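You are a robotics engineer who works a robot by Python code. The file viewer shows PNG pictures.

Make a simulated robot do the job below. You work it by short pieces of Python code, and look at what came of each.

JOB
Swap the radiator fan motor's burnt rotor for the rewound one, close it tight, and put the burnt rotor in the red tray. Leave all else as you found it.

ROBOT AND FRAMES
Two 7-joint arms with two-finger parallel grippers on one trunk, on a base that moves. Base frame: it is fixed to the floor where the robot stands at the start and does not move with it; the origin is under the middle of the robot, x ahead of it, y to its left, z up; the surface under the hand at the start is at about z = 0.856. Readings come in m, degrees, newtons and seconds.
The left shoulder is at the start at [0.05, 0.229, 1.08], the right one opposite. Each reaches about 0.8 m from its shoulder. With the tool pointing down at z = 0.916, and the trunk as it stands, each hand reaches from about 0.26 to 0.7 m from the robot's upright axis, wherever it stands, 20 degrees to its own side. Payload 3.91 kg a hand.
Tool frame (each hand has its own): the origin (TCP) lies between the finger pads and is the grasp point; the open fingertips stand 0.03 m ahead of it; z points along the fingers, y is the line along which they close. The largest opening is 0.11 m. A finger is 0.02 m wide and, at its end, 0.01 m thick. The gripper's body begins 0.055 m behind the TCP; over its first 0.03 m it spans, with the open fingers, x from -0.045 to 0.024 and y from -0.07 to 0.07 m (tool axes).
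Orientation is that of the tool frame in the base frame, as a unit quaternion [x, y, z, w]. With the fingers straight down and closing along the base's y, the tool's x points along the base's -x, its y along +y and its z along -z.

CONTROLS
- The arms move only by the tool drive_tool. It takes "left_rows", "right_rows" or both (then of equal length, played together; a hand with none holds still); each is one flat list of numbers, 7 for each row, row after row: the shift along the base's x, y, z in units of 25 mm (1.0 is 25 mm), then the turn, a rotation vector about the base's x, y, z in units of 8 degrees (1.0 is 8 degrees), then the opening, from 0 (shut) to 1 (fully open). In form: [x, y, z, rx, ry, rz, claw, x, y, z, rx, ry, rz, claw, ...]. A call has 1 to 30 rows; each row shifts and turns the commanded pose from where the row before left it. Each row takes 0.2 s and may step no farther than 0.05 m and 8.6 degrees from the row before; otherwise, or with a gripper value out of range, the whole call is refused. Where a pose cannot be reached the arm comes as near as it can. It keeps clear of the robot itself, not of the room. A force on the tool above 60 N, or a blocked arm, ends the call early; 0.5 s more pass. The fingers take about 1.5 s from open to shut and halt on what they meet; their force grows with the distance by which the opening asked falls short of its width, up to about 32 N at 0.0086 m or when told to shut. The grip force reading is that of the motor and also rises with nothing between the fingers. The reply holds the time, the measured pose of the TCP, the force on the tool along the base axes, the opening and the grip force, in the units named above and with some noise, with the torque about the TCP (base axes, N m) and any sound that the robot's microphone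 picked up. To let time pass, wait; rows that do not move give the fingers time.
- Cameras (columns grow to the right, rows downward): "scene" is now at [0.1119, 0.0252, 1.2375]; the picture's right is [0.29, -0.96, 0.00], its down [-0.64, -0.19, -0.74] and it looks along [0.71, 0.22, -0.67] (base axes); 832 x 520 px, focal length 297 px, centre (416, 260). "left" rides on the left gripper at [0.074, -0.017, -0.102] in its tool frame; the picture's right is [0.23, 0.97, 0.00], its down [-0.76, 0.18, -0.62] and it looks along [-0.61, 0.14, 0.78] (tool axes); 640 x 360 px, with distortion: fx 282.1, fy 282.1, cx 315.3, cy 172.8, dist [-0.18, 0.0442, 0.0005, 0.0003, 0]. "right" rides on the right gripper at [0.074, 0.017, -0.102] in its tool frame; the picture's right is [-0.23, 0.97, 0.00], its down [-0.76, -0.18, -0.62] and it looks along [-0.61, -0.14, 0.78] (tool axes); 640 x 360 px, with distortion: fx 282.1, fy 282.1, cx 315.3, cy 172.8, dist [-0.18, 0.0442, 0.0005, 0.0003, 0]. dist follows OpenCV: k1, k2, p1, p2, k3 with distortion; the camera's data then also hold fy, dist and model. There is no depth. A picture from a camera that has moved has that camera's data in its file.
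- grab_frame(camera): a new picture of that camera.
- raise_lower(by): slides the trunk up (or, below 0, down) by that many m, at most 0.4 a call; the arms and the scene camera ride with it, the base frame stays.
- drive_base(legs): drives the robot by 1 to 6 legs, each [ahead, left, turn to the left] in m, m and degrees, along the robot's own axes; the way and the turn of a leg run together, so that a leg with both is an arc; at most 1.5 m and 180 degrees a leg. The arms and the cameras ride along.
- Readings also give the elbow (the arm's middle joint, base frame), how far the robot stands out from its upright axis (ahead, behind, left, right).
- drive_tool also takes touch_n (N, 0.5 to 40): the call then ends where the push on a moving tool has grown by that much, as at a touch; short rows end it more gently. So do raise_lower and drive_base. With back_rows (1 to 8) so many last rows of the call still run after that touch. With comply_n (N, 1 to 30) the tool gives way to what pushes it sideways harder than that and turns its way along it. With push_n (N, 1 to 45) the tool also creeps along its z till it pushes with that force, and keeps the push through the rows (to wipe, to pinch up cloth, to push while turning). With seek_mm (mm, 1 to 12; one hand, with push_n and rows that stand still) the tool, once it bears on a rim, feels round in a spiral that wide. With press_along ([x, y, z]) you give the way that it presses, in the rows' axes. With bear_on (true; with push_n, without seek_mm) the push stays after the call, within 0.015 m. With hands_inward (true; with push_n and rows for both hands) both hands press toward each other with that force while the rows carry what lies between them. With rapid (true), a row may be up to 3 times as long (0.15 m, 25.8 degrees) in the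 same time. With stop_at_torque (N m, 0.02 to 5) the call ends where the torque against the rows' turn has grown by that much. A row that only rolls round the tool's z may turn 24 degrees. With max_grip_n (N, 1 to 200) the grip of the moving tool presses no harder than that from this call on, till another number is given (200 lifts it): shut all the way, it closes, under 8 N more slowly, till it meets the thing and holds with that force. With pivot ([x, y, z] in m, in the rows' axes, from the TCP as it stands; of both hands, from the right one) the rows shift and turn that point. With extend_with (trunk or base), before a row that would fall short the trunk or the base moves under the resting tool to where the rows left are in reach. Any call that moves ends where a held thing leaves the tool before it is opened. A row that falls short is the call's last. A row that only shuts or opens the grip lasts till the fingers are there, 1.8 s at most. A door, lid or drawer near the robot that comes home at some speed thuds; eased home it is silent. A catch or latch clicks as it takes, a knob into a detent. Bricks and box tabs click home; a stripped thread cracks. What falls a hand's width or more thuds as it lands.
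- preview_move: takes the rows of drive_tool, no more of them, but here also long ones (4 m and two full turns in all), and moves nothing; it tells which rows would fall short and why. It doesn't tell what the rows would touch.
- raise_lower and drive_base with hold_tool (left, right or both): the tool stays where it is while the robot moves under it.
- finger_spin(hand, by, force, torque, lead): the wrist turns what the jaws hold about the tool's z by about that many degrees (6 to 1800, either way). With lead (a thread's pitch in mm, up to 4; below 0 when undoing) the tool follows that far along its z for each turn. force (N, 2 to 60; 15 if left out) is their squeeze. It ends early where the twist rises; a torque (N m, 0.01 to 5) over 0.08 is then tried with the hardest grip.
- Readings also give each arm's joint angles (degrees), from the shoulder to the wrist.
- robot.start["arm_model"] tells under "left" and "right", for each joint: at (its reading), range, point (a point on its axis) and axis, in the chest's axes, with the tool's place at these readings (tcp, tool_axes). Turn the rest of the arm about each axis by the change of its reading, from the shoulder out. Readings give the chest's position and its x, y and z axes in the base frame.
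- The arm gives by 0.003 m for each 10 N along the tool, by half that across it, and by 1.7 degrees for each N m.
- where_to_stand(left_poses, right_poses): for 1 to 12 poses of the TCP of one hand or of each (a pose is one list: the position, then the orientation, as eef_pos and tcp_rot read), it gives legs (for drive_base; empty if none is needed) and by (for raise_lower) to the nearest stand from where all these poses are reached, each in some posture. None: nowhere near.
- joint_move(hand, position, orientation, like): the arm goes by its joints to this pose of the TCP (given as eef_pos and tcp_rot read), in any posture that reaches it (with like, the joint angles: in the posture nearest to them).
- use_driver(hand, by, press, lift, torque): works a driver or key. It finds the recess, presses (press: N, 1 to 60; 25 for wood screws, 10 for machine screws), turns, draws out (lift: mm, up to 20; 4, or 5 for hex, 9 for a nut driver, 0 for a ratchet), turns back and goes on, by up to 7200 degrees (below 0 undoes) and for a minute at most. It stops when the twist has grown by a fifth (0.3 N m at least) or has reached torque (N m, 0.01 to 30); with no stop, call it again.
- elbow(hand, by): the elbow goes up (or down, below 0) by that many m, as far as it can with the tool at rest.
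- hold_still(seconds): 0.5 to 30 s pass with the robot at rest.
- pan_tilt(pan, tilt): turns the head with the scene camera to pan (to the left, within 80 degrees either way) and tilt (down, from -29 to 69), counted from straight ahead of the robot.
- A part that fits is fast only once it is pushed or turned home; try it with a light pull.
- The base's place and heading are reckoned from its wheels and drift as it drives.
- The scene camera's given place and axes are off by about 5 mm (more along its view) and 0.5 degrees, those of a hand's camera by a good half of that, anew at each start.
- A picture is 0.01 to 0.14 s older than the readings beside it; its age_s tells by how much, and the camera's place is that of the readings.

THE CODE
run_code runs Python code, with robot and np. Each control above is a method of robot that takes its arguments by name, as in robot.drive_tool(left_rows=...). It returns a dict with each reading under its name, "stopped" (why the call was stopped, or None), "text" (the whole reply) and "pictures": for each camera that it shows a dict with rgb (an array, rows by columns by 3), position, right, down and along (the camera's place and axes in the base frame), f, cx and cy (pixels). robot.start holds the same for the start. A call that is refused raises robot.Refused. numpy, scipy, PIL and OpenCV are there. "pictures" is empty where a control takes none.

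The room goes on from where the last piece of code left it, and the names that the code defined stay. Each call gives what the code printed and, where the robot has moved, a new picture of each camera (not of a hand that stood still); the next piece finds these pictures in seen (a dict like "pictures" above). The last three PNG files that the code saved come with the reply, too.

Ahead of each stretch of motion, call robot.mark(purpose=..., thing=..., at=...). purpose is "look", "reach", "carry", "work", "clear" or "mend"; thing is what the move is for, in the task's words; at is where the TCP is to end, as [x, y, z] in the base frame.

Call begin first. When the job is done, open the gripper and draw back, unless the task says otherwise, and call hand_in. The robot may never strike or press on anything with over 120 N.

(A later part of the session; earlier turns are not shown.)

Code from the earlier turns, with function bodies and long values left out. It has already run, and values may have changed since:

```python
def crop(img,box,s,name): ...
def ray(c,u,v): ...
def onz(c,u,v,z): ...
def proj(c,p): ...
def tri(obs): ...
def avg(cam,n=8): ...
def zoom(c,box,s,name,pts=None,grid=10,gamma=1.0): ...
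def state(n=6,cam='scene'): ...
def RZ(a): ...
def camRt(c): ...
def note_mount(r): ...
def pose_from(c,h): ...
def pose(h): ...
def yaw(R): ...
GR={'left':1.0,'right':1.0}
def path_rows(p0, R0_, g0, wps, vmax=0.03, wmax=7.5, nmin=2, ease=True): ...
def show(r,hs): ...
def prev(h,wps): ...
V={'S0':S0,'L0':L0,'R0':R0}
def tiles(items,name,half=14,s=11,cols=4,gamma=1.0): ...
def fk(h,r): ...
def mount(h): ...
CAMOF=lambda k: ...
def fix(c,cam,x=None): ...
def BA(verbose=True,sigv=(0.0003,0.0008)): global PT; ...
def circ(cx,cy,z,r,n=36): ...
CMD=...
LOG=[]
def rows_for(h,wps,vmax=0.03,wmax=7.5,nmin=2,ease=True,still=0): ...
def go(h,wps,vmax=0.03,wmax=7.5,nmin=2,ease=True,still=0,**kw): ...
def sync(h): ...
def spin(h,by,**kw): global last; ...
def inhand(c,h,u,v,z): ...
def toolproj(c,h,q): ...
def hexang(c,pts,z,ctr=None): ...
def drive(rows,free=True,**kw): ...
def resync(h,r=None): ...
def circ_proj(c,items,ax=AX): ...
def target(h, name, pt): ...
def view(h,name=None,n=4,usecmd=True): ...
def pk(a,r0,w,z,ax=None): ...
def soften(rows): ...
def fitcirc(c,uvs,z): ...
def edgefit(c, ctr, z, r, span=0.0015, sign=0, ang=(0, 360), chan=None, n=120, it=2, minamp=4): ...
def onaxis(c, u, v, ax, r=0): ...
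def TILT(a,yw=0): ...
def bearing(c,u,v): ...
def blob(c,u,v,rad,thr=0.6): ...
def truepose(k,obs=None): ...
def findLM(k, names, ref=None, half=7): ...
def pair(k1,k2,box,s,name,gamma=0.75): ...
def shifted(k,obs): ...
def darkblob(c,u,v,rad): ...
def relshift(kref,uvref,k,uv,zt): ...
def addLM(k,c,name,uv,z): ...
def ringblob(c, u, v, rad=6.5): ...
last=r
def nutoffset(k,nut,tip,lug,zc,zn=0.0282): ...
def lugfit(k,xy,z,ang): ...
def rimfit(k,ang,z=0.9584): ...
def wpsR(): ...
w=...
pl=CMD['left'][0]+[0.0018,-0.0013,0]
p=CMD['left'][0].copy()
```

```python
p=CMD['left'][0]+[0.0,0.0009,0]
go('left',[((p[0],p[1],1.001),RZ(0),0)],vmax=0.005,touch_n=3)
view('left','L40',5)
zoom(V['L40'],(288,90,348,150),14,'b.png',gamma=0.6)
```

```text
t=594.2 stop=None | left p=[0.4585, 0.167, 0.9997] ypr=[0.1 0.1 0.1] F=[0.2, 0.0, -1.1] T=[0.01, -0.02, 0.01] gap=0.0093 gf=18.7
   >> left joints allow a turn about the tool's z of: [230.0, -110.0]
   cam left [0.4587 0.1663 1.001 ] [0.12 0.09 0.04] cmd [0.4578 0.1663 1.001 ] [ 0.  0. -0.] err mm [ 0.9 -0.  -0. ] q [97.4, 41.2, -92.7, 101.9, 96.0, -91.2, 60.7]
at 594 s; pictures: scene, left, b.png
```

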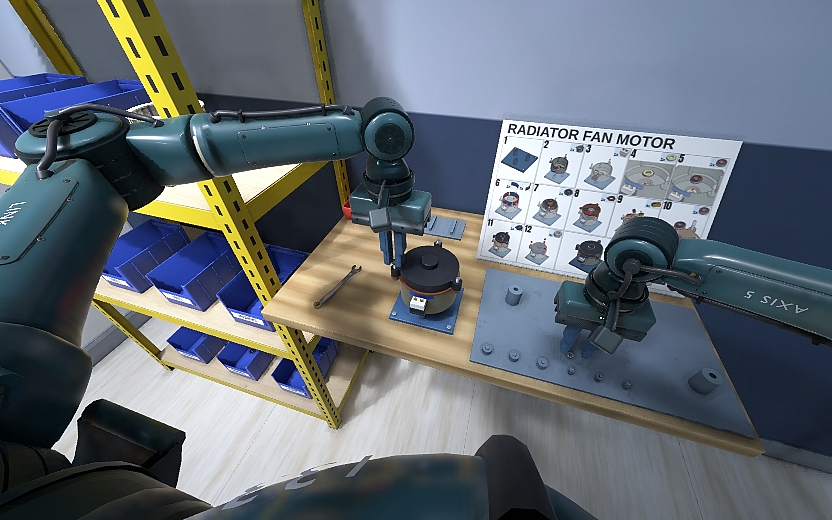

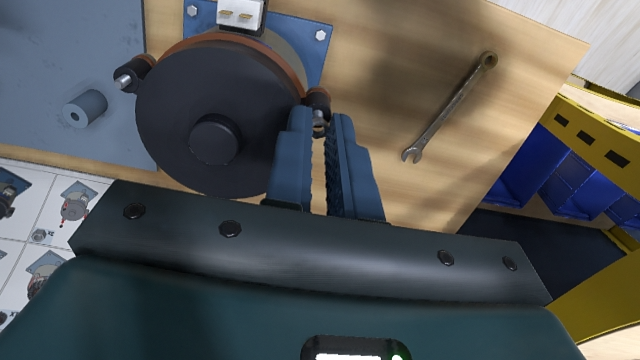

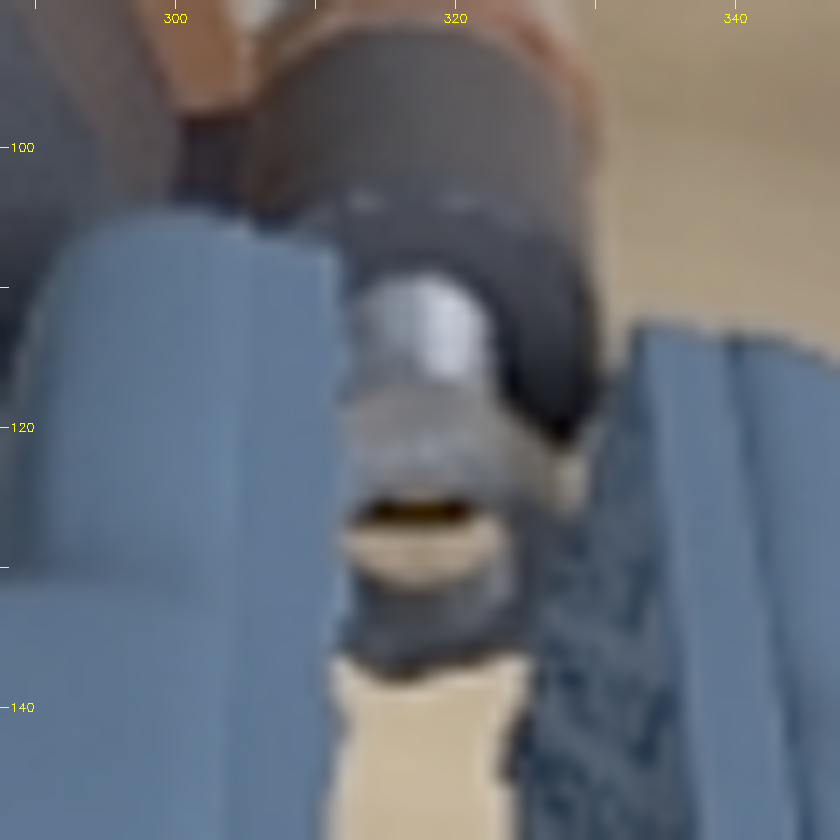

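```python
k='L40';c=fix(V[k],'left');p,R=pose_from(V[k],'left')
n=p+R.apply(inhand(V[k],'left',317.6,127.6,0.0278))
for zc in (0.9584,0.9597,0.961):
    b=onz(c,317.1,115.2,zc);print(p,n,b,(b-n)*1000)
# same with L39 lug only
k='L39';c=fix(V[k],'left');p,R=pose_from(V[k],'left')
n=p+R.apply(inhand(V[k],'left',317.6,127.6,0.0278))
for zc in (0.9584,0.9597,0.961):
    b=onz(c,318.4,104.8,zc);print(p,n,b,(b-n)*1000)
# lug radius check
for k,u0,u1,v in (('L39',305.6,331.2,104.8),):
    c=fix(V[k],'left');print(np.linalg.norm(onz(c,u0,v,0.9597)-onz(c,u1,v,0.9597)))
c=fix(V['L40'],'left');b=onz(c,317.1,115.2,0.9597)
th=np.radians(np.arange(0,360,10))
pts=np.vstack([proj(c,b+np.c_[0.008*np.cos(th),0.008*np.sin(th),0*th]),proj(c,b+np.c_[0.003*np.cos(th),0.003*np.sin(th),0*th])])
zoom(V['L40'],(288,90,348,150),14,'b.png',gamma=0.6,pts=pts)
c=fix(V['L39'],'left');b=onz(c,318.4,104.8,0.9597)
pts=np.vstack([proj(c,b+np.c_[0.008*np.cos(th),0.008*np.sin(th),0*th]),proj(c,b+np.c_[0.003*np.cos(th),0.003*np.sin(th),0*th])])
zoom(V['L39'],(288,85,348,145),14,'a.png',gamma=0.6,pts=pts)
```

```text
[0.4583 0.1665 1.0006] [0.4584 0.1661 0.9728] [0.4586 0.166  0.9584] [  0.2099  -0.0981 -14.3914]
[0.4583 0.1665 1.0006] [0.4584 0.1661 0.9728] [0.458  0.1658 0.9597] [ -0.4279  -0.2607 -13.0914]
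[0.4583 0.1665 1.0006] [0.4584 0.1661 0.9728] [0.4573 0.1656 0.961 ] [ -1.0657  -0.4232 -11.7914]
[0.4581 0.1654 1.0153] [0.4582 0.1649 0.9875] [0.4586 0.1657 0.9584] [  0.4331   0.8749 -29.0563]
[0.4581 0.1654 1.0153] [0.4582 0.1649 0.9875] [0.458  0.1656 0.9597] [ -0.1463   0.7193 -27.7563]
[0.4581 0.1654 1.0153] [0.4582 0.1649 0.9875] [0.4575 0.1654 0.961 ] [ -0.7258   0.5637 -26.4563]
0.015253818289028973
at 594 s; pictures: b.png, a.png
```

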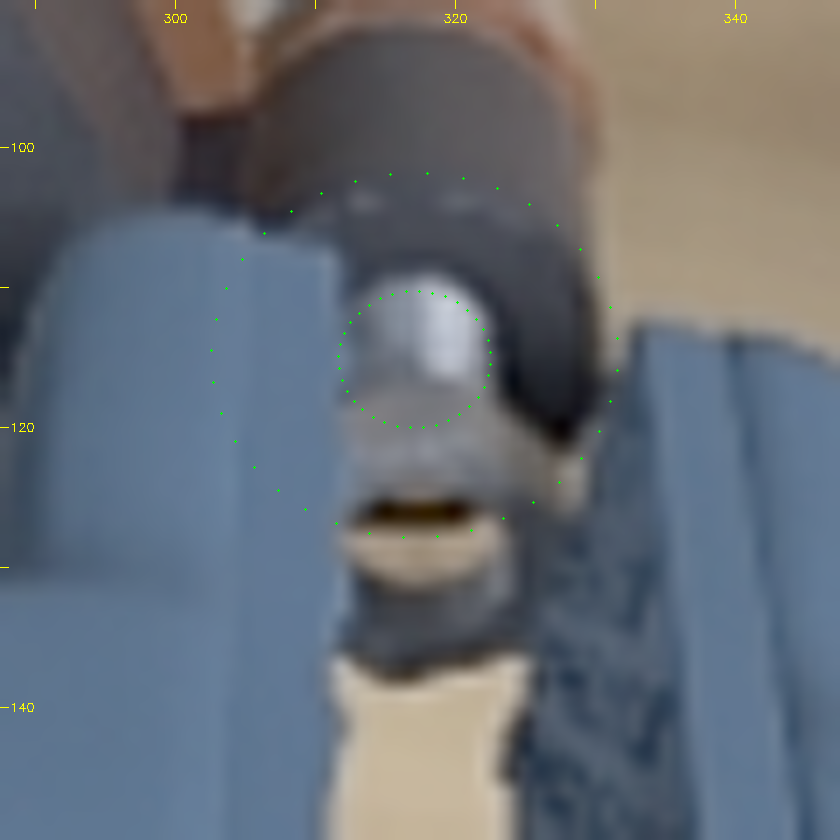

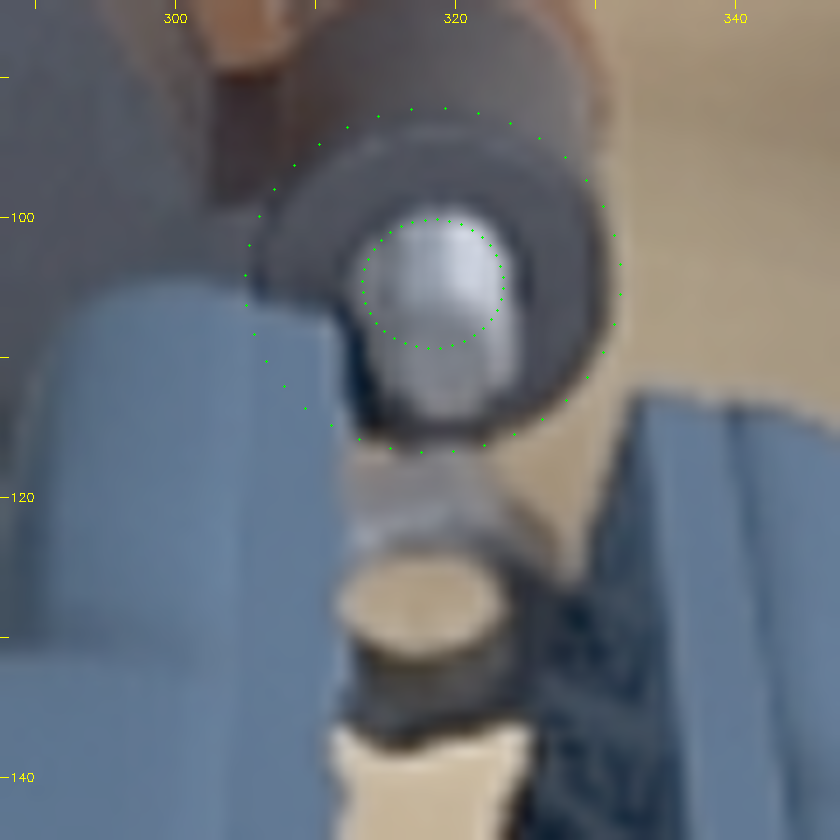

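```python
p=CMD['left'][0]+[-0.0002,-0.0002,0]
r=go('left',[((p[0],p[1],0.9925),RZ(0),0)],vmax=0.0012,ease=False,touch_n=3,free=False)
view('left','L41',4,usecmd=False)
pair('L40','L41',(288,90,348,150),8,'a.png')
```

```text
t=595.8 stop=stopped in row 6 (left hand): the force on the tool changed by as much as was asked; the commanded pose now lies on the row's line, as far along as the tool got | left p=[0.4563, 0.1667, 0.9945] ypr=[0.1 0.3 0.1] F=[-2.3, -1.0, -0.5] T=[-0.03, 0.05, -0.02] gap=0.0093 gf=19.2
   >> left joints allow a turn about the tool's z of: [230.0, -110.0] / stopped in row 6 (left hand): the force on the tool changed by as much as was asked; the commanded pose now lies on the row's line, as far along as the tool got
   cam left [0.457  0.1648 0.9966] [ 0.07  0.28 -0.06] cmd [0.4579 0.1663 0.9965] [ 0.  0. -0.] err mm [-0.9 -1.5  0.1] q [96.9, 41.2, -92.9, 102.1, 95.7, -90.8, 60.8]
at 596 s; pictures: scene, left, a.png
```

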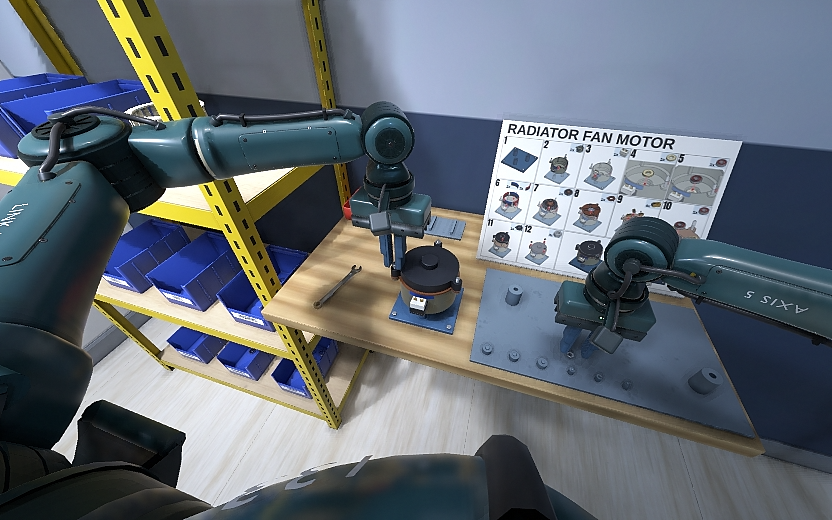

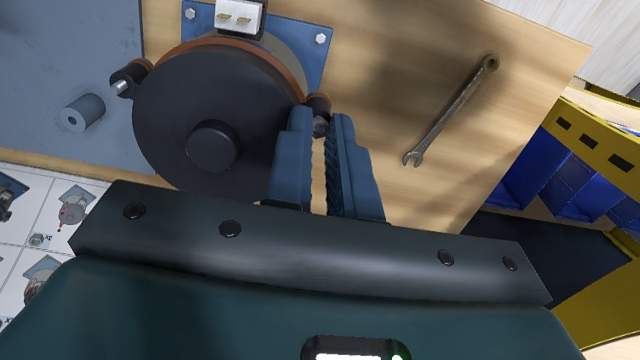

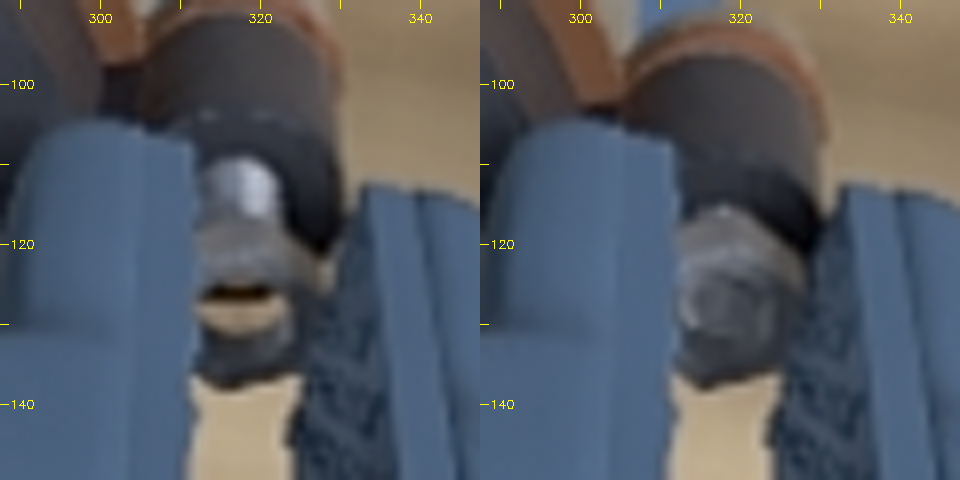

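```python
r=drive({'left':[[-0.0004/0.025,-0.0002/0.025,-0.0004/0.025,0,0,0,0],[0,0,-0.0005/0.025,0,0,0,0],[0,0,0,0,0,0,0],[0,0,0,0,0,0,0]]},free=False)
print(r['left_mean force'])
view('left','L42',3,usecmd=False)
pair('L41','L42',(288,90,348,150),8,'a.png')
```

```text
t=596.7 stop=None | left p=[0.4563, 0.1667, 0.9944] ypr=[0.1 0.2 0.2] F=[-2.1, -0.4, 0.0] T=[0.01, 0.01, 0.01] gap=0.0093 gf=18.7
   >> left joints allow a turn about the tool's z of: [230.0, -110.0]
   cam left [0.457  0.1648 0.9965] [ 0.07  0.27 -0.06] cmd [0.4575 0.1661 0.9956] [ 0.  0. -0.] err mm [-0.5 -1.3  0.9] q [96.9, 41.2, -92.9, 102.1, 95.7, -90.8, 60.8]
[-2.56, -0.71, 0.16]
at 597 s; pictures: scene, a.png
```

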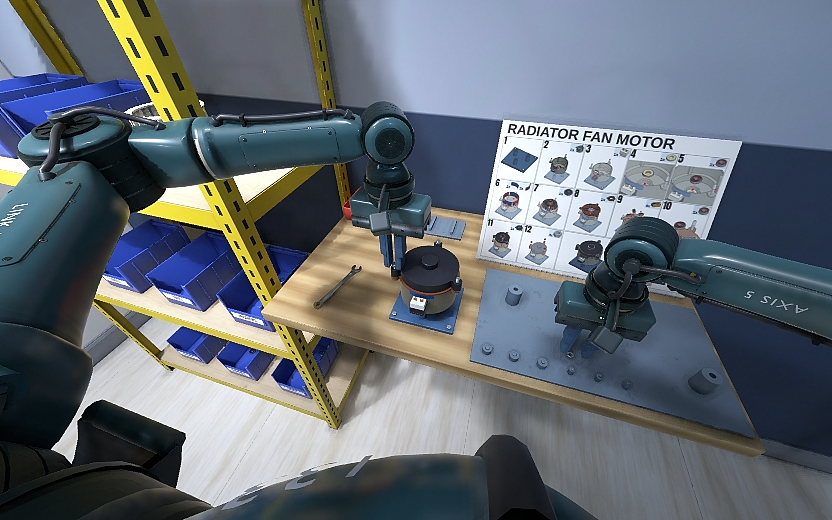

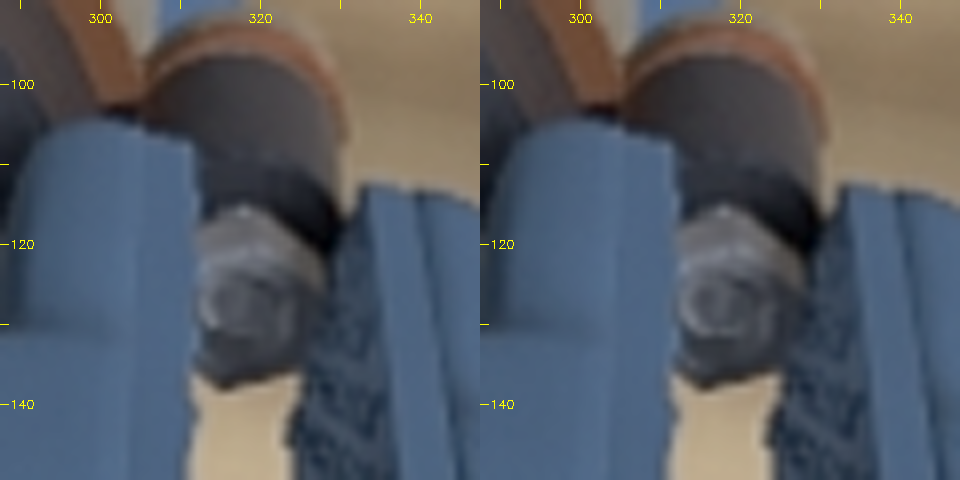

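```python
r=drive({'left':[[-0.0006/0.025,-0.0002/0.025,-0.0005/0.025,0,0,0,0],[0,0,-0.0005/0.025,0,0,0,0],[0,0,0,0,0,0,0],[0,0,0,0,0,0,0]]},free=False)
print(r['left_mean force'])
view('left','L43',3,usecmd=False)
pair('L42','L43',(288,90,348,150),8,'a.png')
pair('R45','R46',(285,90,345,150),8,'b.png')
for l in LOG[-14:]: print(l[0],l[1],l[2],l[3],l[5])
```

```text
t=597.6 stop=None | left p=[0.4566, 0.1655, 0.9938] ypr=[0.2 0.2 0.2] F=[-1.7, -0.4, -0.5] T=[-0.02, 0.06, 0.0] gap=0.0093 gf=18.8
   >> left joints allow a turn about the tool's z of: [230.0, -110.0]
   cam left [0.4564 0.1661 0.996 ] [ 0.13  0.32 -0.08] cmd [0.4569 0.1659 0.9946] [ 0.  0. -0.] err mm [-0.5  0.2  1.3] q [96.8, 41.3, -92.9, 102.3, 95.5, -90.7, 61.0]
[-1.9, -0.77, 0.18]
right [0.5445 0.1108 1.014 ] [0.5446 0.1096 1.0137] [0.5426 0.1091 1.0152] [0.3, 0.6, 1.0]
right [0.5444 0.1108 0.9998] [0.5446 0.1111 1.0014] [0.5439 0.1105 1.0004] [0.0, -1.2, -0.2]
right [0.5444 0.1109 0.9952] [0.5459 0.1109 0.9952] [0.5441 0.1107 0.9942] [-3.6, 0.2, 1.8]
right [0.5439 0.1109 0.995 ] [0.5459 0.1108 0.9952] [0.5441 0.1107 0.9942] [-2.2, -0.8, 1.0]
right [0.5438 0.1115 1.0112] [0.5441 0.1122 1.0117] [0.5437 0.1112 1.0108] [-0.9, -0.2, 0.4]
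right [ 0.4447 -0.1419  0.9416] [ 0.4455 -0.1428  0.9423] [ 0.4454 -0.1438  0.9418] [1.1, -0.1, 0.6]
right [ 0.4396 -0.1503  0.902 ] [ 0.441  -0.1502  0.903 ] [ 0.4387 -0.1503  0.9027] [0.1, -0.2, -0.7]
left [0.4247 0.259  0.8822] [0.4242 0.2578 0.8838] [0.4248 0.2601 0.8814] [-0.4, 0.4, -0.4]
left [0.4246 0.2589 0.8824] [0.4243 0.2577 0.8838] [0.4248 0.2601 0.8814] [0.3, 0.3, -0.2]
left [0.4575 0.1655 1.014 ] [0.4582 0.1641 1.0171] [0.4586 0.1665 1.0147] [0.5, -0.5, 0.1]
left [0.4578 0.1663 1.001 ] [0.4587 0.1663 1.001 ] [0.4585 0.167  0.9997] [0.2, 0.0, -1.1]
left [0.4579 0.1663 0.9965] [0.457  0.1648 0.9966] [0.4563 0.1667 0.9945] [-2.3, -1.0, -0.5]
left [0.4575 0.1661 0.9956] [0.457  0.1648 0.9965] [0.4563 0.1667 0.9944] [-2.1, -0.4, 0.0]
left [0.4569 0.1659 0.9946] [0.4564 0.1661 0.996 ] [0.4566 0.1655 0.9938] [-1.7, -0.4, -0.5]
at 598 s; pictures: scene, a.png, b.png
```

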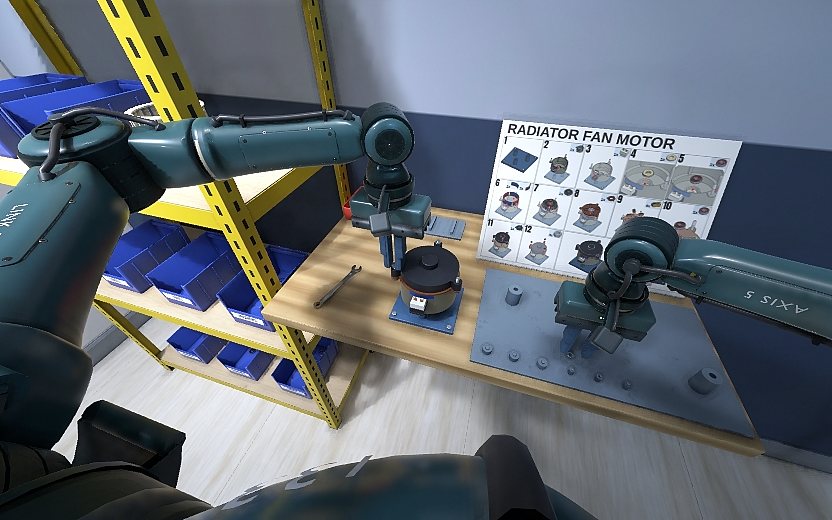

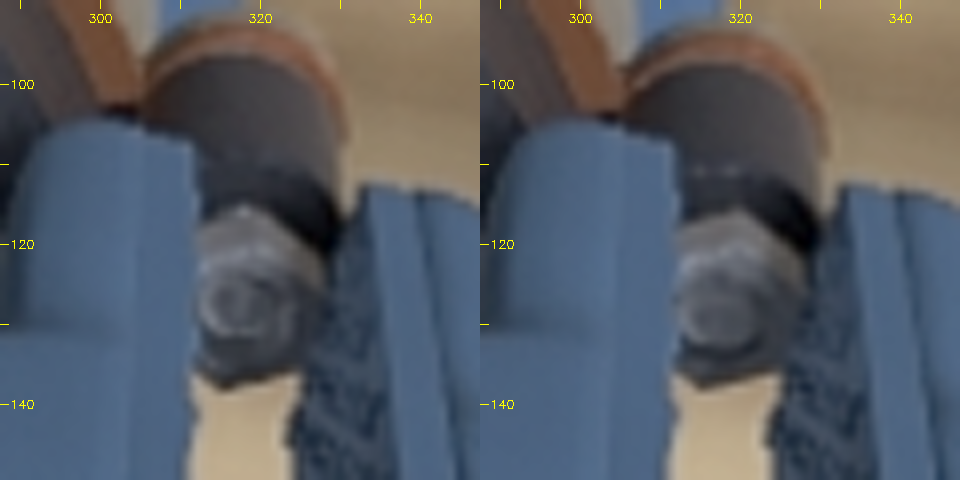

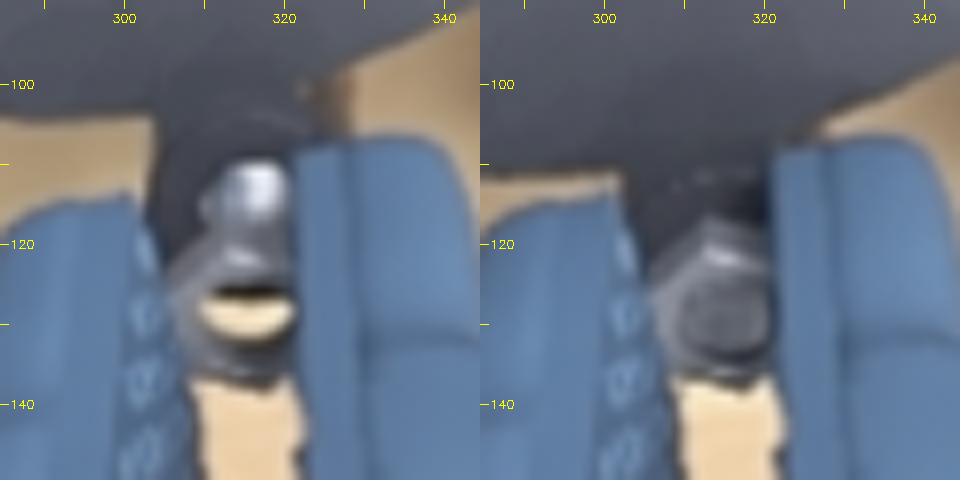

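```python
robot.mark(purpose='work',thing='left cover nut',at=[0.4567,0.166,0.990])
r=robot.drive_tool(left_rows=[-0.0003/0.025,-0.0001/0.025,0,0,0,0,0]+[0,0,0,0,0,0,0]*3,push_n=3);last=r;show(r,['left']);print(r['left_mean force'],pose('left')[0])
view('left','L44',3,usecmd=False)
pair('L43','L44',(288,90,348,150),8,'a.png')
```

```text
t=598.6 stop=None | left p=[0.4565, 0.1655, 0.9937] ypr=[ 0.1  0.1 -0. ] F=[-0.2, 1.1, 4.3] T=[0.02, 0.01, 0.01] gap=0.0093 gf=19.3
   >> left joints allow a turn about the tool's z of: [230.0, -110.0]
[-0.57, 0.56, 3.76] [0.4569 0.1663 0.9952]
at 599 s; pictures: scene, a.png
```

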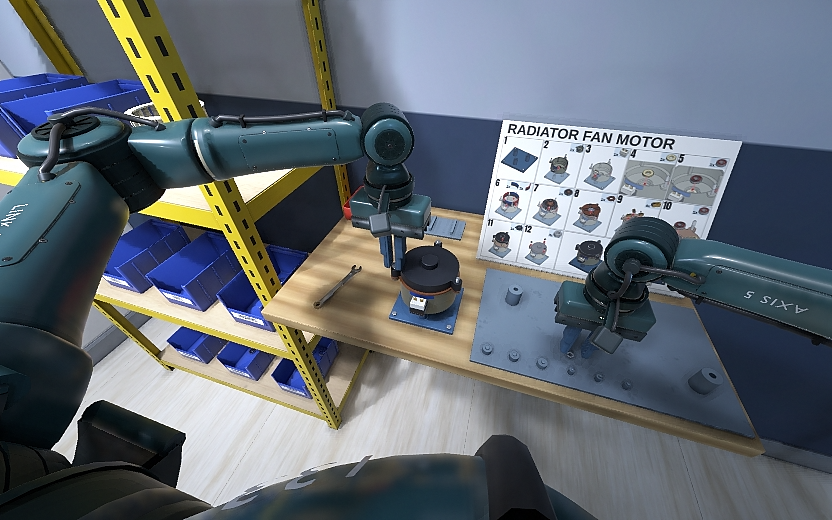

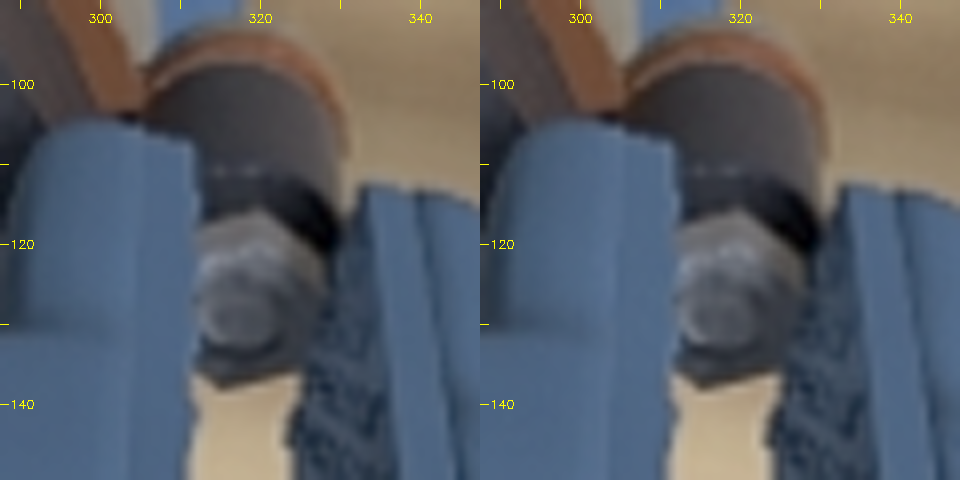

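```python
r=spin('left',1800,force=15,lead=0.8,torque=0.35)
view('left','L45',4,usecmd=False)
zoom(V['L45'],(270,70,370,170),8,'a.png',gamma=0.7)
```

```text
t=662.5 stop=None | left p=[0.4568, 0.1665, 0.9908] ypr=[148.4  -0.    0.5] F=[0.2, 0.1, -0.3] T=[0.02, 0.01, 0.01] gap=0.0163 gf=0.2
   >> fingers rolled: 1290.0 / strokes: 8
   cam [0.4559 0.1668 0.9933] [148.45   0.07   0.57] [73.5, 37.5, -63.2, 102.7, 80.1, -109.1, -151.1]
at 663 s; pictures: scene, left, a.png
```

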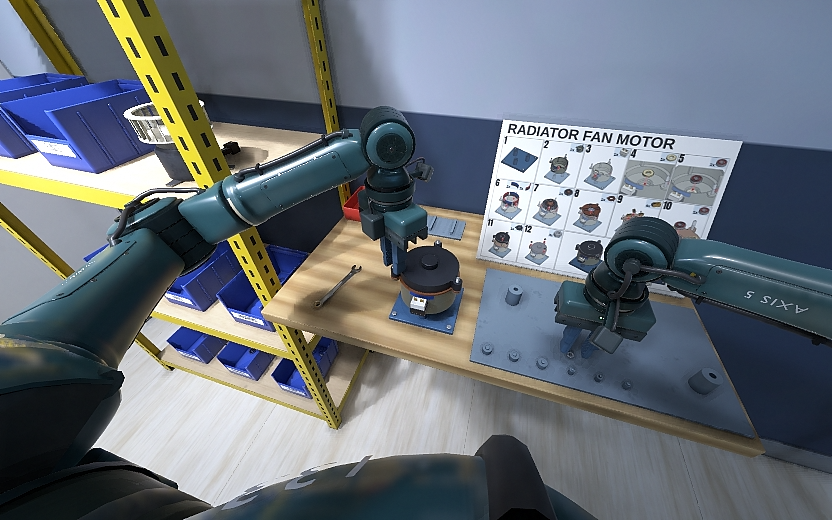

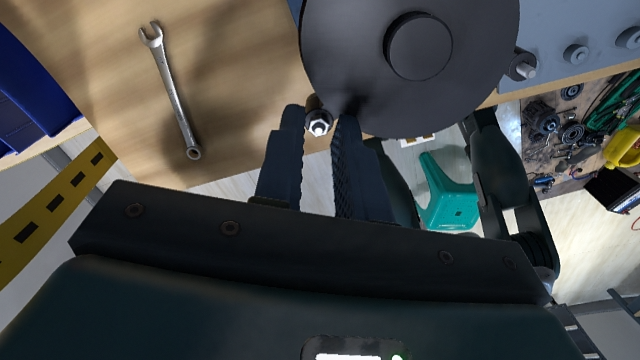

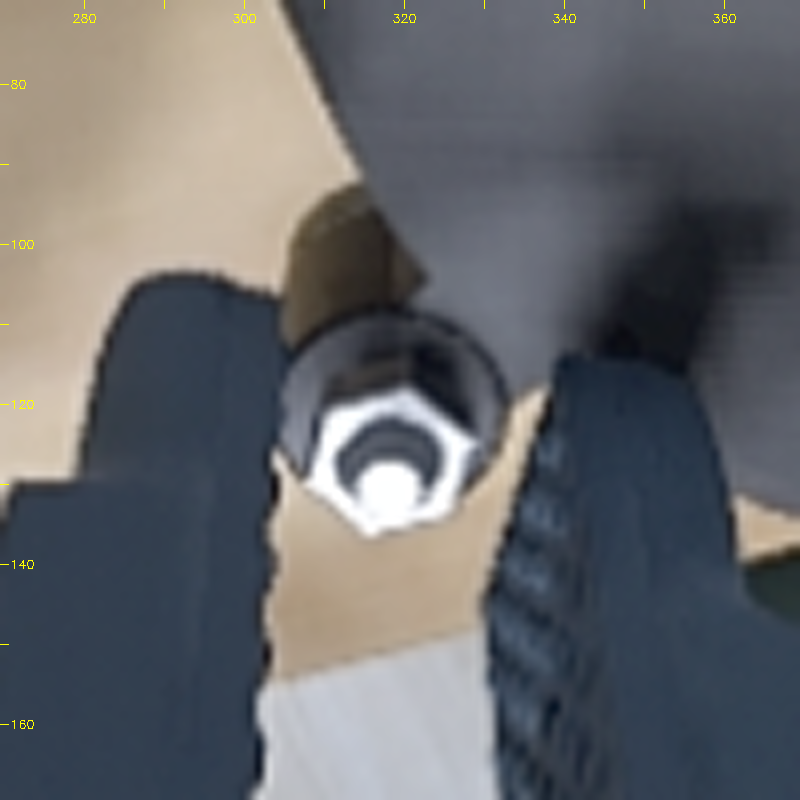

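```python
r=spin('left',540,force=15,lead=1.0,torque=0.35)
view('left','L46',4,usecmd=False)
zoom(V['L46'],(270,70,370,170),8,'a.png',gamma=0.7)
```

```text
t=696.9 stop=None | left p=[0.4564, 0.1662, 0.9904] ypr=[148.4  -0.4   0.1] F=[0.1, 0.6, 0.1] T=[-0.01, -0.02, 0.02] gap=0.0163 gf=0.1
   >> fingers rolled: 540.0 / strokes: 4
   cam [0.4563 0.1658 0.9903] [148.61  -0.48   0.21] [73.1, 37.6, -62.6, 103.1, 79.8, -109.0, -151.1]
at 697 s; pictures: scene, a.png
```

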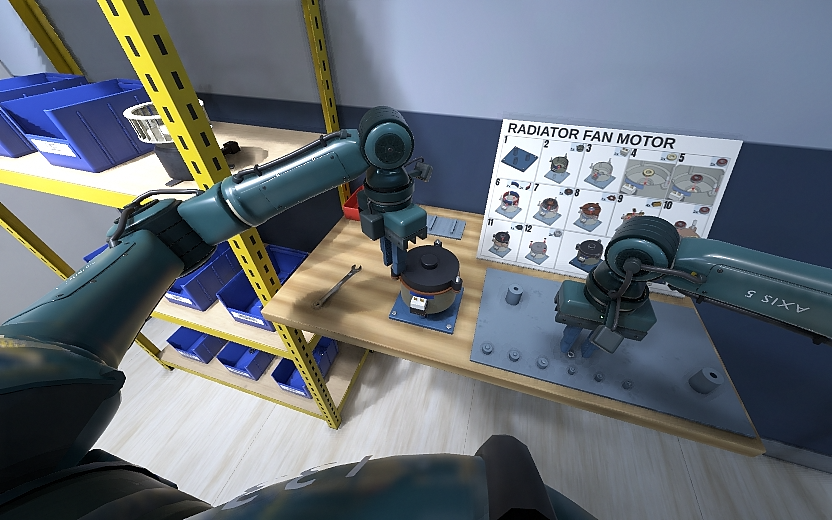

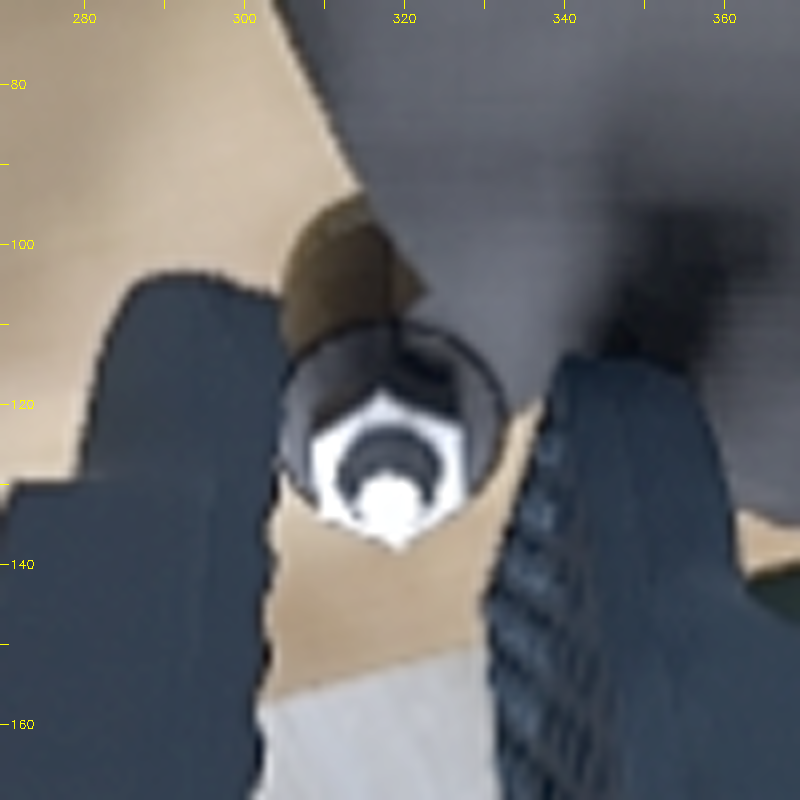

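```python
def hexfit(k,cu,cv,z,guess,rad=0.00577):
    h=CAMOF(k);c=fix(V[k],h);g=c['rgb'].astype(float).mean(2)
    from scipy.ndimage import map_coordinates
    n0=onz(c,cu,cv,z);best=[]
    for a in np.arange(0,60,1.0):
        for dx in np.arange(-0.0006,0.00061,0.0002):
            for dy in np.arange(-0.0006,0.00061,0.0002):
                I=[];O=[]
                for j in range(6):
                    t=np.radians(a+60*j);nn=np.array([np.cos(t),np.sin(t),0]);tt=np.array([-np.sin(t),np.cos(t),0])
                    for s in (-0.0022,-0.0011,0,0.0011,0.0022):
                        q=n0+[dx,dy,0]+tt*s;I.append(q+nn*0.0045);O.append(q+nn*0.0055)
                I=proj(c,np.array(I));O=proj(c,np.array(O))
                best.append((np.mean(map_coordinates(g,I[:,::-1].T,order=1)-map_coordinates(g,O[:,::-1].T,order=1)),a,dx,dy))
    b=max(best);p,R=pose_from(V[k],h)
    # flat normal at angle a; fingers close along yaw+90
    print(k,'score',round(b[0],1),'aligned yaw mod 60 =',(b[1]-90)%60,'centre',n0+[b[2],b[3],0],'tcp',p,'yaw',yaw(R)[0]%60)
    return (b[1]-90)%60,n0+[b[2],b[3],0],p
hexfit('L45',318.2,127.2,0.9653,0);a,n,p=hexfit('L46',318.2,128.2,0.9647,0)
print(yaw(RZ(30)),RZ(30).as_matrix())
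```

```text
L45 score 108.9 aligned yaw mod 60 = 28.0 centre [0.457  0.1669 0.9653] tcp [0.4564 0.1667 0.9921] yaw 28.453559501786117
L46 score 98.8 aligned yaw mod 60 = 49.0 centre [0.4571 0.1661 0.9647] tcp [0.4564 0.166  0.9903] yaw 28.61228487532972
[30.  0. -0.] [[-0.866 -0.5    0.   ]
 [-0.5    0.866  0.   ]
 [-0.     0.    -1.   ]]
at 697 s; pictures: none, as the robot has not moved
```

```python
resync('left',last);GR['left']=0.0163/0.11
p=CMD['left'][0].copy();print(p,yaw(CMD['left'][1]))
dy=229-yaw(CMD['left'][1])[0]
rows=[[0.0005/0.025/4,0,0,0,0,dy/4/8,GR['left']] for i in range(4)]+[[0,0,0,0,0,0,0]]
r=drive({'left':rows},free=False,max_grip_n=200)
r=drive({'left':[[0,0,0,0,0,-2.5/8,0] for i in range(24)]},free=False,stop_at_torque=0.22)
view('left','L47',4,usecmd=False)
zoom(V['L47'],(270,70,370,170),8,'a.png',gamma=0.7)
```

```text
[0.4564 0.166  0.9903] [148.6123  -0.4803   0.2059]
t=698.6 stop=None | left p=[0.4562, 0.1665, 0.9899] ypr=[-131.     0.4    0.2] F=[-1.6, 0.2, 0.1] T=[0.0, -0.03, 0.0] gap=0.0091 gf=32.0
   >> left joints allow a turn about the tool's z of: [100.0, -240.0]
   cam left [0.4549 0.1644 0.9917] [-130.96    0.51    0.12] cmd [0.4569 0.166  0.9903] [-131.      0.12    0.51] err mm [-1.9 -1.6  1.3] q [80.7, 39.8, -72.8, 102.3, 85.5, -102.7, -70.0]
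t=703.5 stop=stopped in row 11 (left hand): the torque grew by the amount asked; the commanded pose is now the measured one | left p=[0.4579, 0.167, 0.9898] ypr=[-154.6   -0.1    0.1] F=[-0.3, 1.5, 0.0] T=[-0.03, 0.0, 0.08] gap=0.0092 gf=32.2
   >> left joints allow a turn about the tool's z of: [70.0, -260.0] / stopped in row 11 (left hand): the torque grew by the amount asked; the commanded pose is now the measured one
   cam left [0.4565 0.1667 0.9913] [-154.56    0.1     0.37] cmd [0.4569 0.166  0.9903] [-154.5    -0.09    0.51] err mm [-0.4  0.7  1. ] q [80.7, 39.8, -72.8, 102.4, 85.3, -102.6, -93.6]
at 704 s; pictures: scene, left, a.png
```

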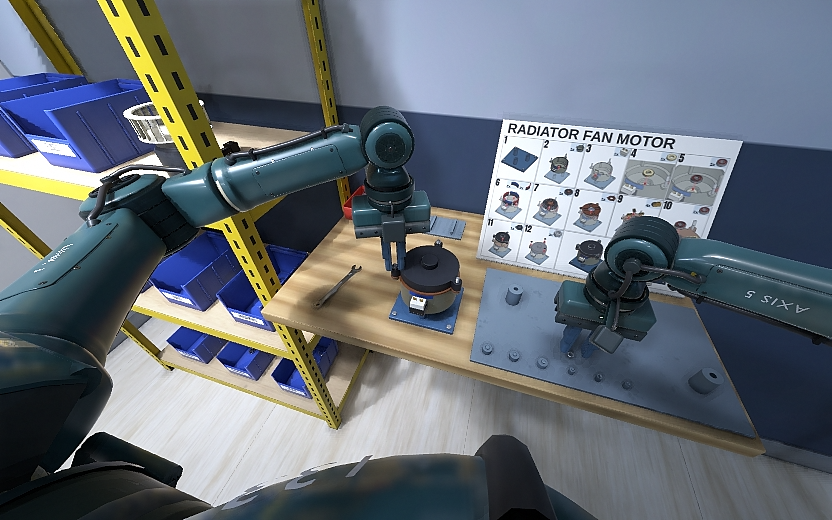

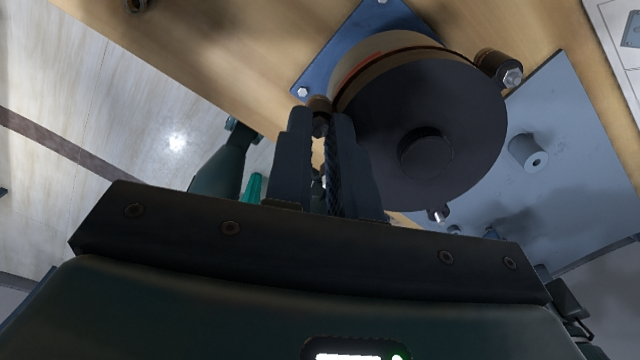

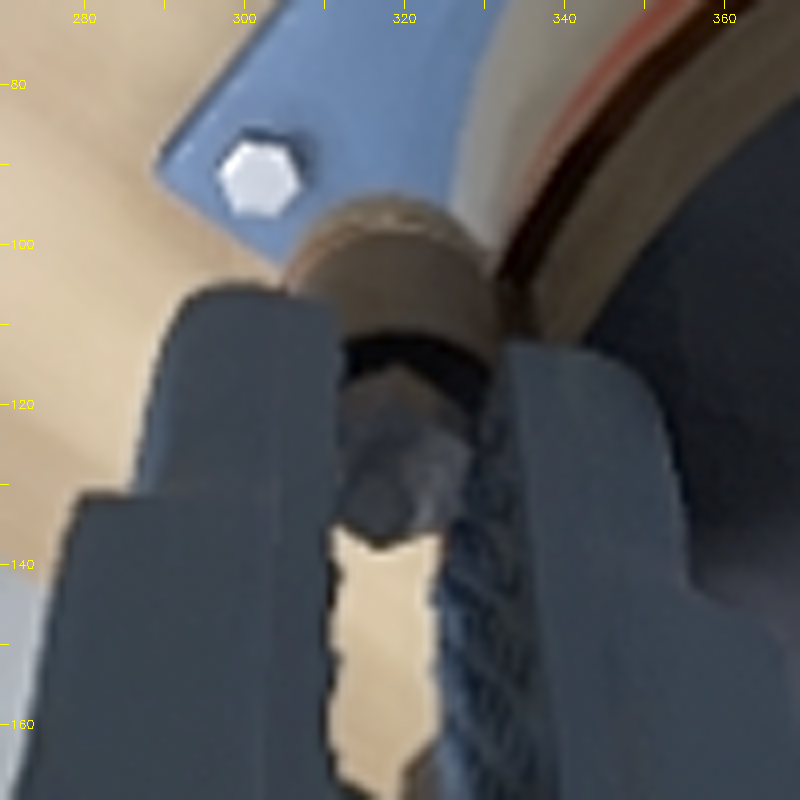

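```python
r=drive({'left':[[0,0,0,0,0,-2.6/8,0] for i in range(10)]},free=False,stop_at_torque=0.4)
view('left','L48',4,usecmd=False)
zoom(V['L48'],(270,70,370,170),8,'a.png',gamma=0.7)
```

```text
t=705.8 stop=None | left p=[0.4577, 0.1669, 0.9897] ypr=[179.5   0.   -0. ] F=[-0.5, 0.4, -0.4] T=[-0.03, -0.01, 0.05] gap=0.0104 gf=31.9
   >> left joints allow a turn about the tool's z of: [50.0, -290.0]
   cam left [0.4561 0.1672 0.9913] [179.5   -0.01   0.27] cmd [0.4569 0.166  0.9903] [179.5   -0.31   0.42] err mm [-0.8  1.2  1. ] q [80.8, 39.9, -72.9, 102.5, 85.2, -102.4, -119.5]
at 706 s; pictures: scene, left, a.png
```

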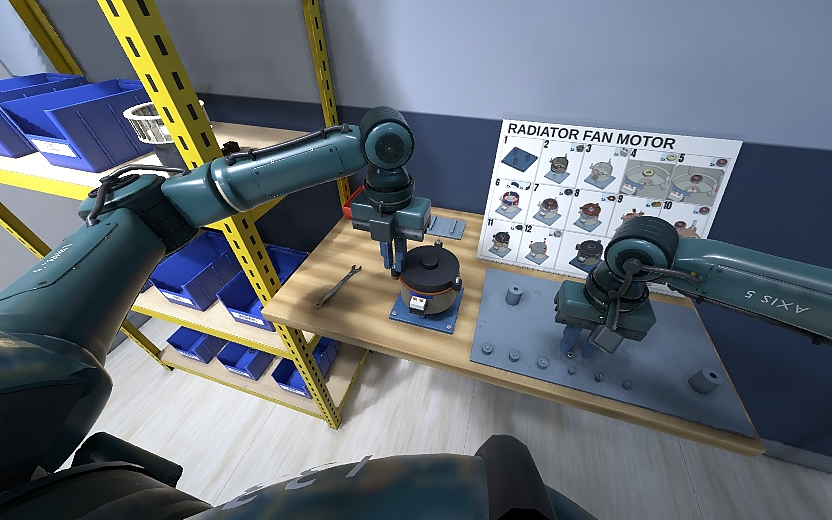

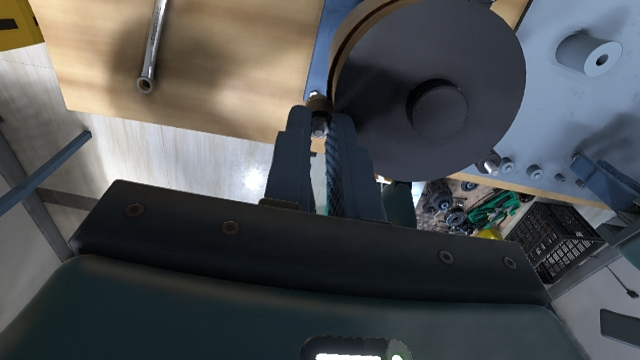

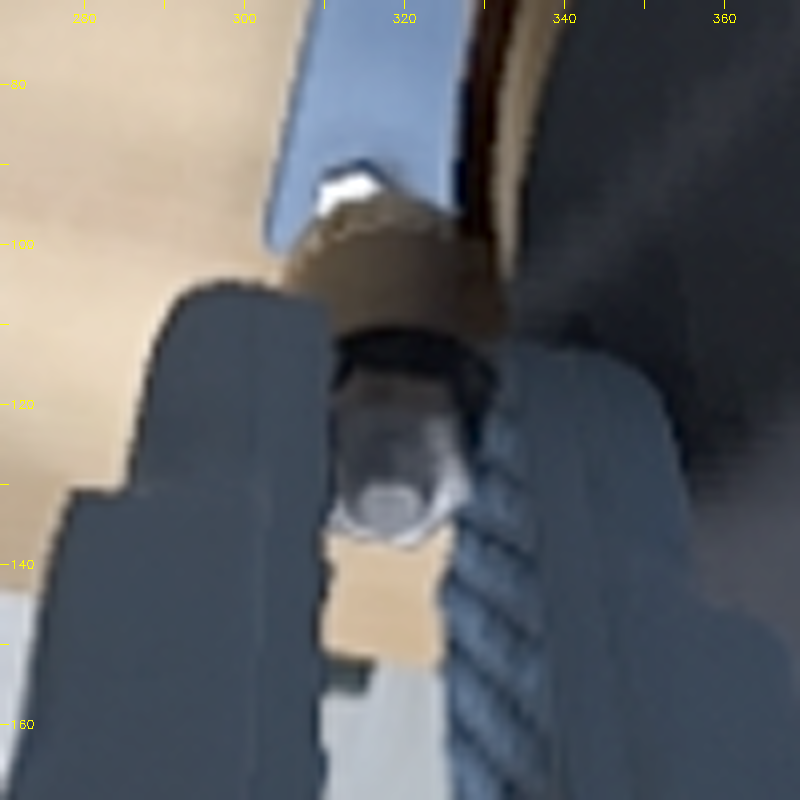

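```python
print(robot.start['left_eef_pos'],robot.start['right_eef_pos'])
cR=fix(V['R51'],'right');pR,_=pose_from(V['R51'],'right');c10=fix(V['R10'],'right');p10,_=pose_from(V['R10'],'right')
n51=onz(cR,317.2,114.9,0.8615);n10=onz(c10,315.3,130,p10[2]-0.0257)
sh=(n51-pR)-(n10-p10);print(n51,n51-pR,n10-p10,sh,CMD['right'][0],pR)
p=CMD['left'][0].copy()
robot.mark(purpose='clear',thing='left cover nut',at=[0.40,0.27,1.05])
drive({'left':[[0,0,0,0,0,0,0.19]]},free=False)
w=[(p+[0,0,0.02],RZ(185),0.19),((0.445,0.195,1.035),RZ(250),0.3),((0.42,0.235,1.05),RZ(315),0.45),((0.40,0.27,1.05),RZ(360),0.55)]
go('left',w,vmax=0.012,wmax=8.2)
view('left','L49',4)
zoom(V['L49'],(130,20,300,150),6,'a.png',gamma=0.7)
```

```text
[0.4019, 0.2508, 1.0818] [0.4931, -0.0733, 1.0603]
[ 0.4385 -0.1491  0.8615] [-0.0013  0.0012 -0.0411] [-0.0006  0.0004 -0.0257] [-0.0007  0.0008 -0.0154] [ 0.4397 -0.1503  0.9023] [ 0.4398 -0.1503  0.9026]
t=706.4 stop=None | left p=[0.4578, 0.1669, 0.9897] ypr=[179.4   0.   -0. ] F=[-0.3, 0.7, -0.3] T=[0.01, 0.02, 0.01] gap=0.0214 gf=0.0
   >> left joints allow a turn about the tool's z of: [50.0, -290.0]
   cam left [0.4561 0.1672 0.9914] [179.4    0.03   0.25] cmd [0.4569 0.166  0.9903] [179.5   -0.31   0.42] err mm [-0.8  1.2  1. ] q [80.8, 39.9, -72.9, 102.5, 85.3, -102.4, -119.6]
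t=712.0 stop=None | left p=[0.4023, 0.2713, 1.0506] ypr=[-0.1  0.  -0.1] F=[0.0, -0.2, 1.1] T=[-0.03, 0.03, 0.03] gap=0.0602 gf=0.0
   >> left joints allow a turn about the tool's z of: [220.0, -120.0]
   cam left [0.402  0.2695 1.0512] [-0.03 -0.07 -0.25] cmd [0.4  0.27 1.05] [ 0.  0. -0.] err mm [ 2.  -0.5  1.2] q [91.9, 61.7, -75.4, 114.3, 97.7, -104.4, 53.6]
at 712 s; pictures: scene, left, a.png
```

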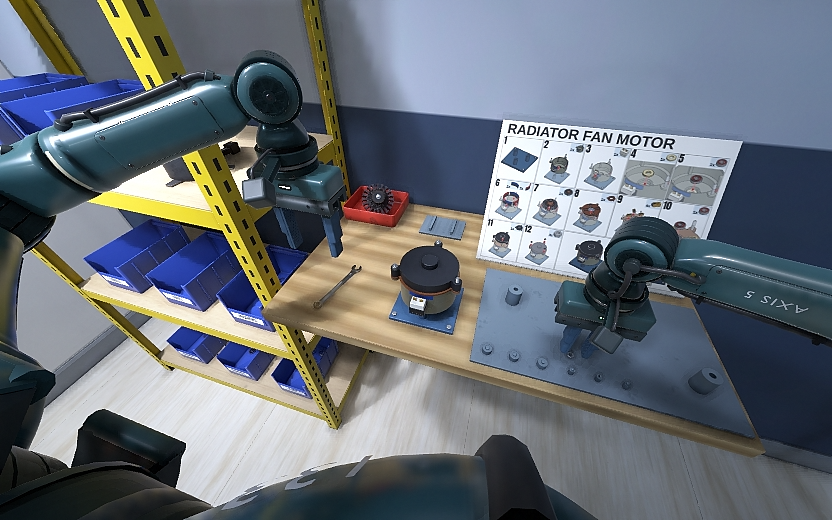

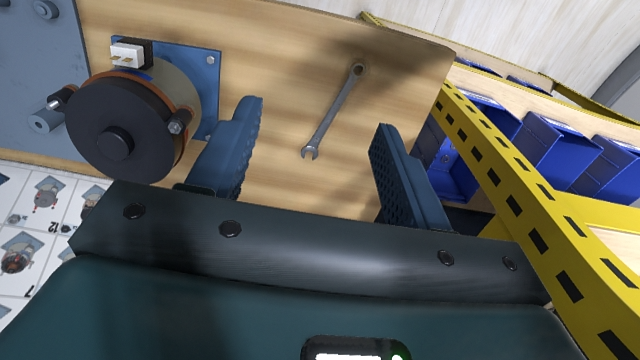

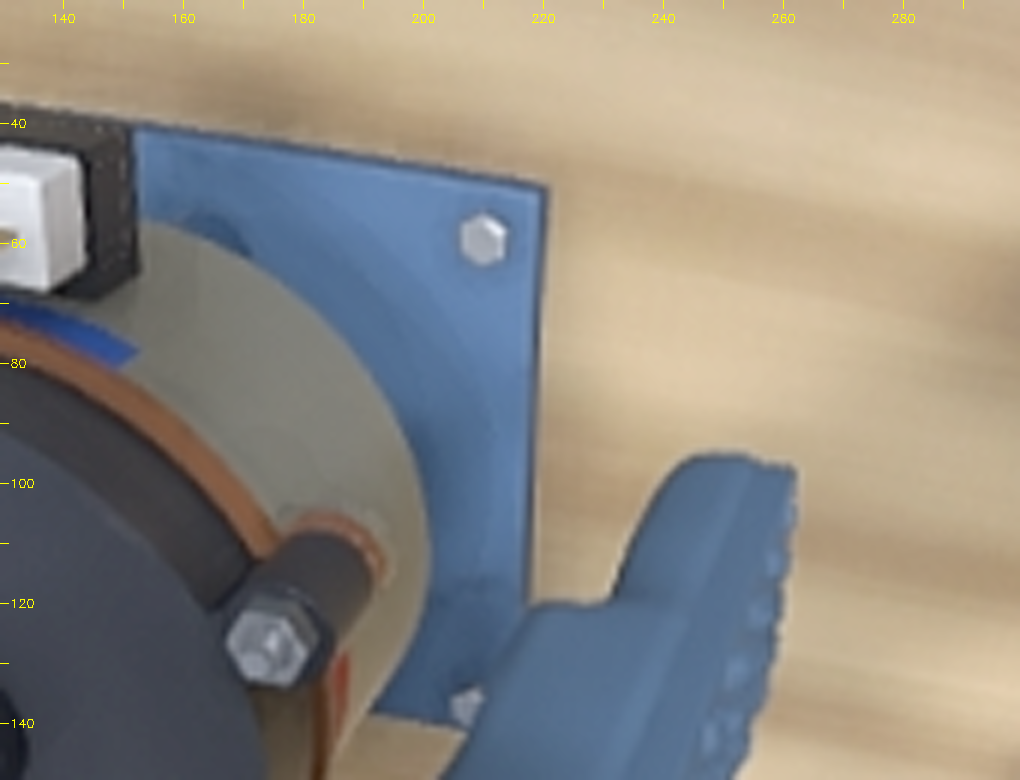

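```python
pr=CMD['right'][0]+[-0.0007,0.0008,0]
robot.mark(purpose='reach',thing='front-right cover nut',at=[float(pr[0]),float(pr[1]),0.887])
go('right',[((pr[0],pr[1],0.894),RZ(0),0.17),((pr[0],pr[1],0.8871),RZ(0),0.15)],vmax=0.005,touch_n=4)
view('right','R52',4)
pair('R10','R52',(288,100,343,155),9,'b.png')
pair('R16','R52',(288,100,343,155),9,'a.png')
```

```text
t=713.4 stop=None | right p=[0.44, -0.1504, 0.8886] ypr=[-0.2  0.  -0.1] F=[-0.8, 0.2, 0.4] T=[-0.04, 0.0, 0.0] gap=0.0170 gf=0.1
   >> right joints allow a turn about the tool's z of: [290.0, -50.0]
   cam right [ 0.4405 -0.1505  0.8881] [-0.26 -0.06 -0.12] cmd [ 0.439  -0.1495  0.8871] [ 0.  0. -0.] err mm [ 1.5 -1.   1. ] q [83.4, 39.8, -95.3, 104.7, -97.5, 82.2, -114.1]
at 713 s; pictures: scene, right, b.png, a.png
```

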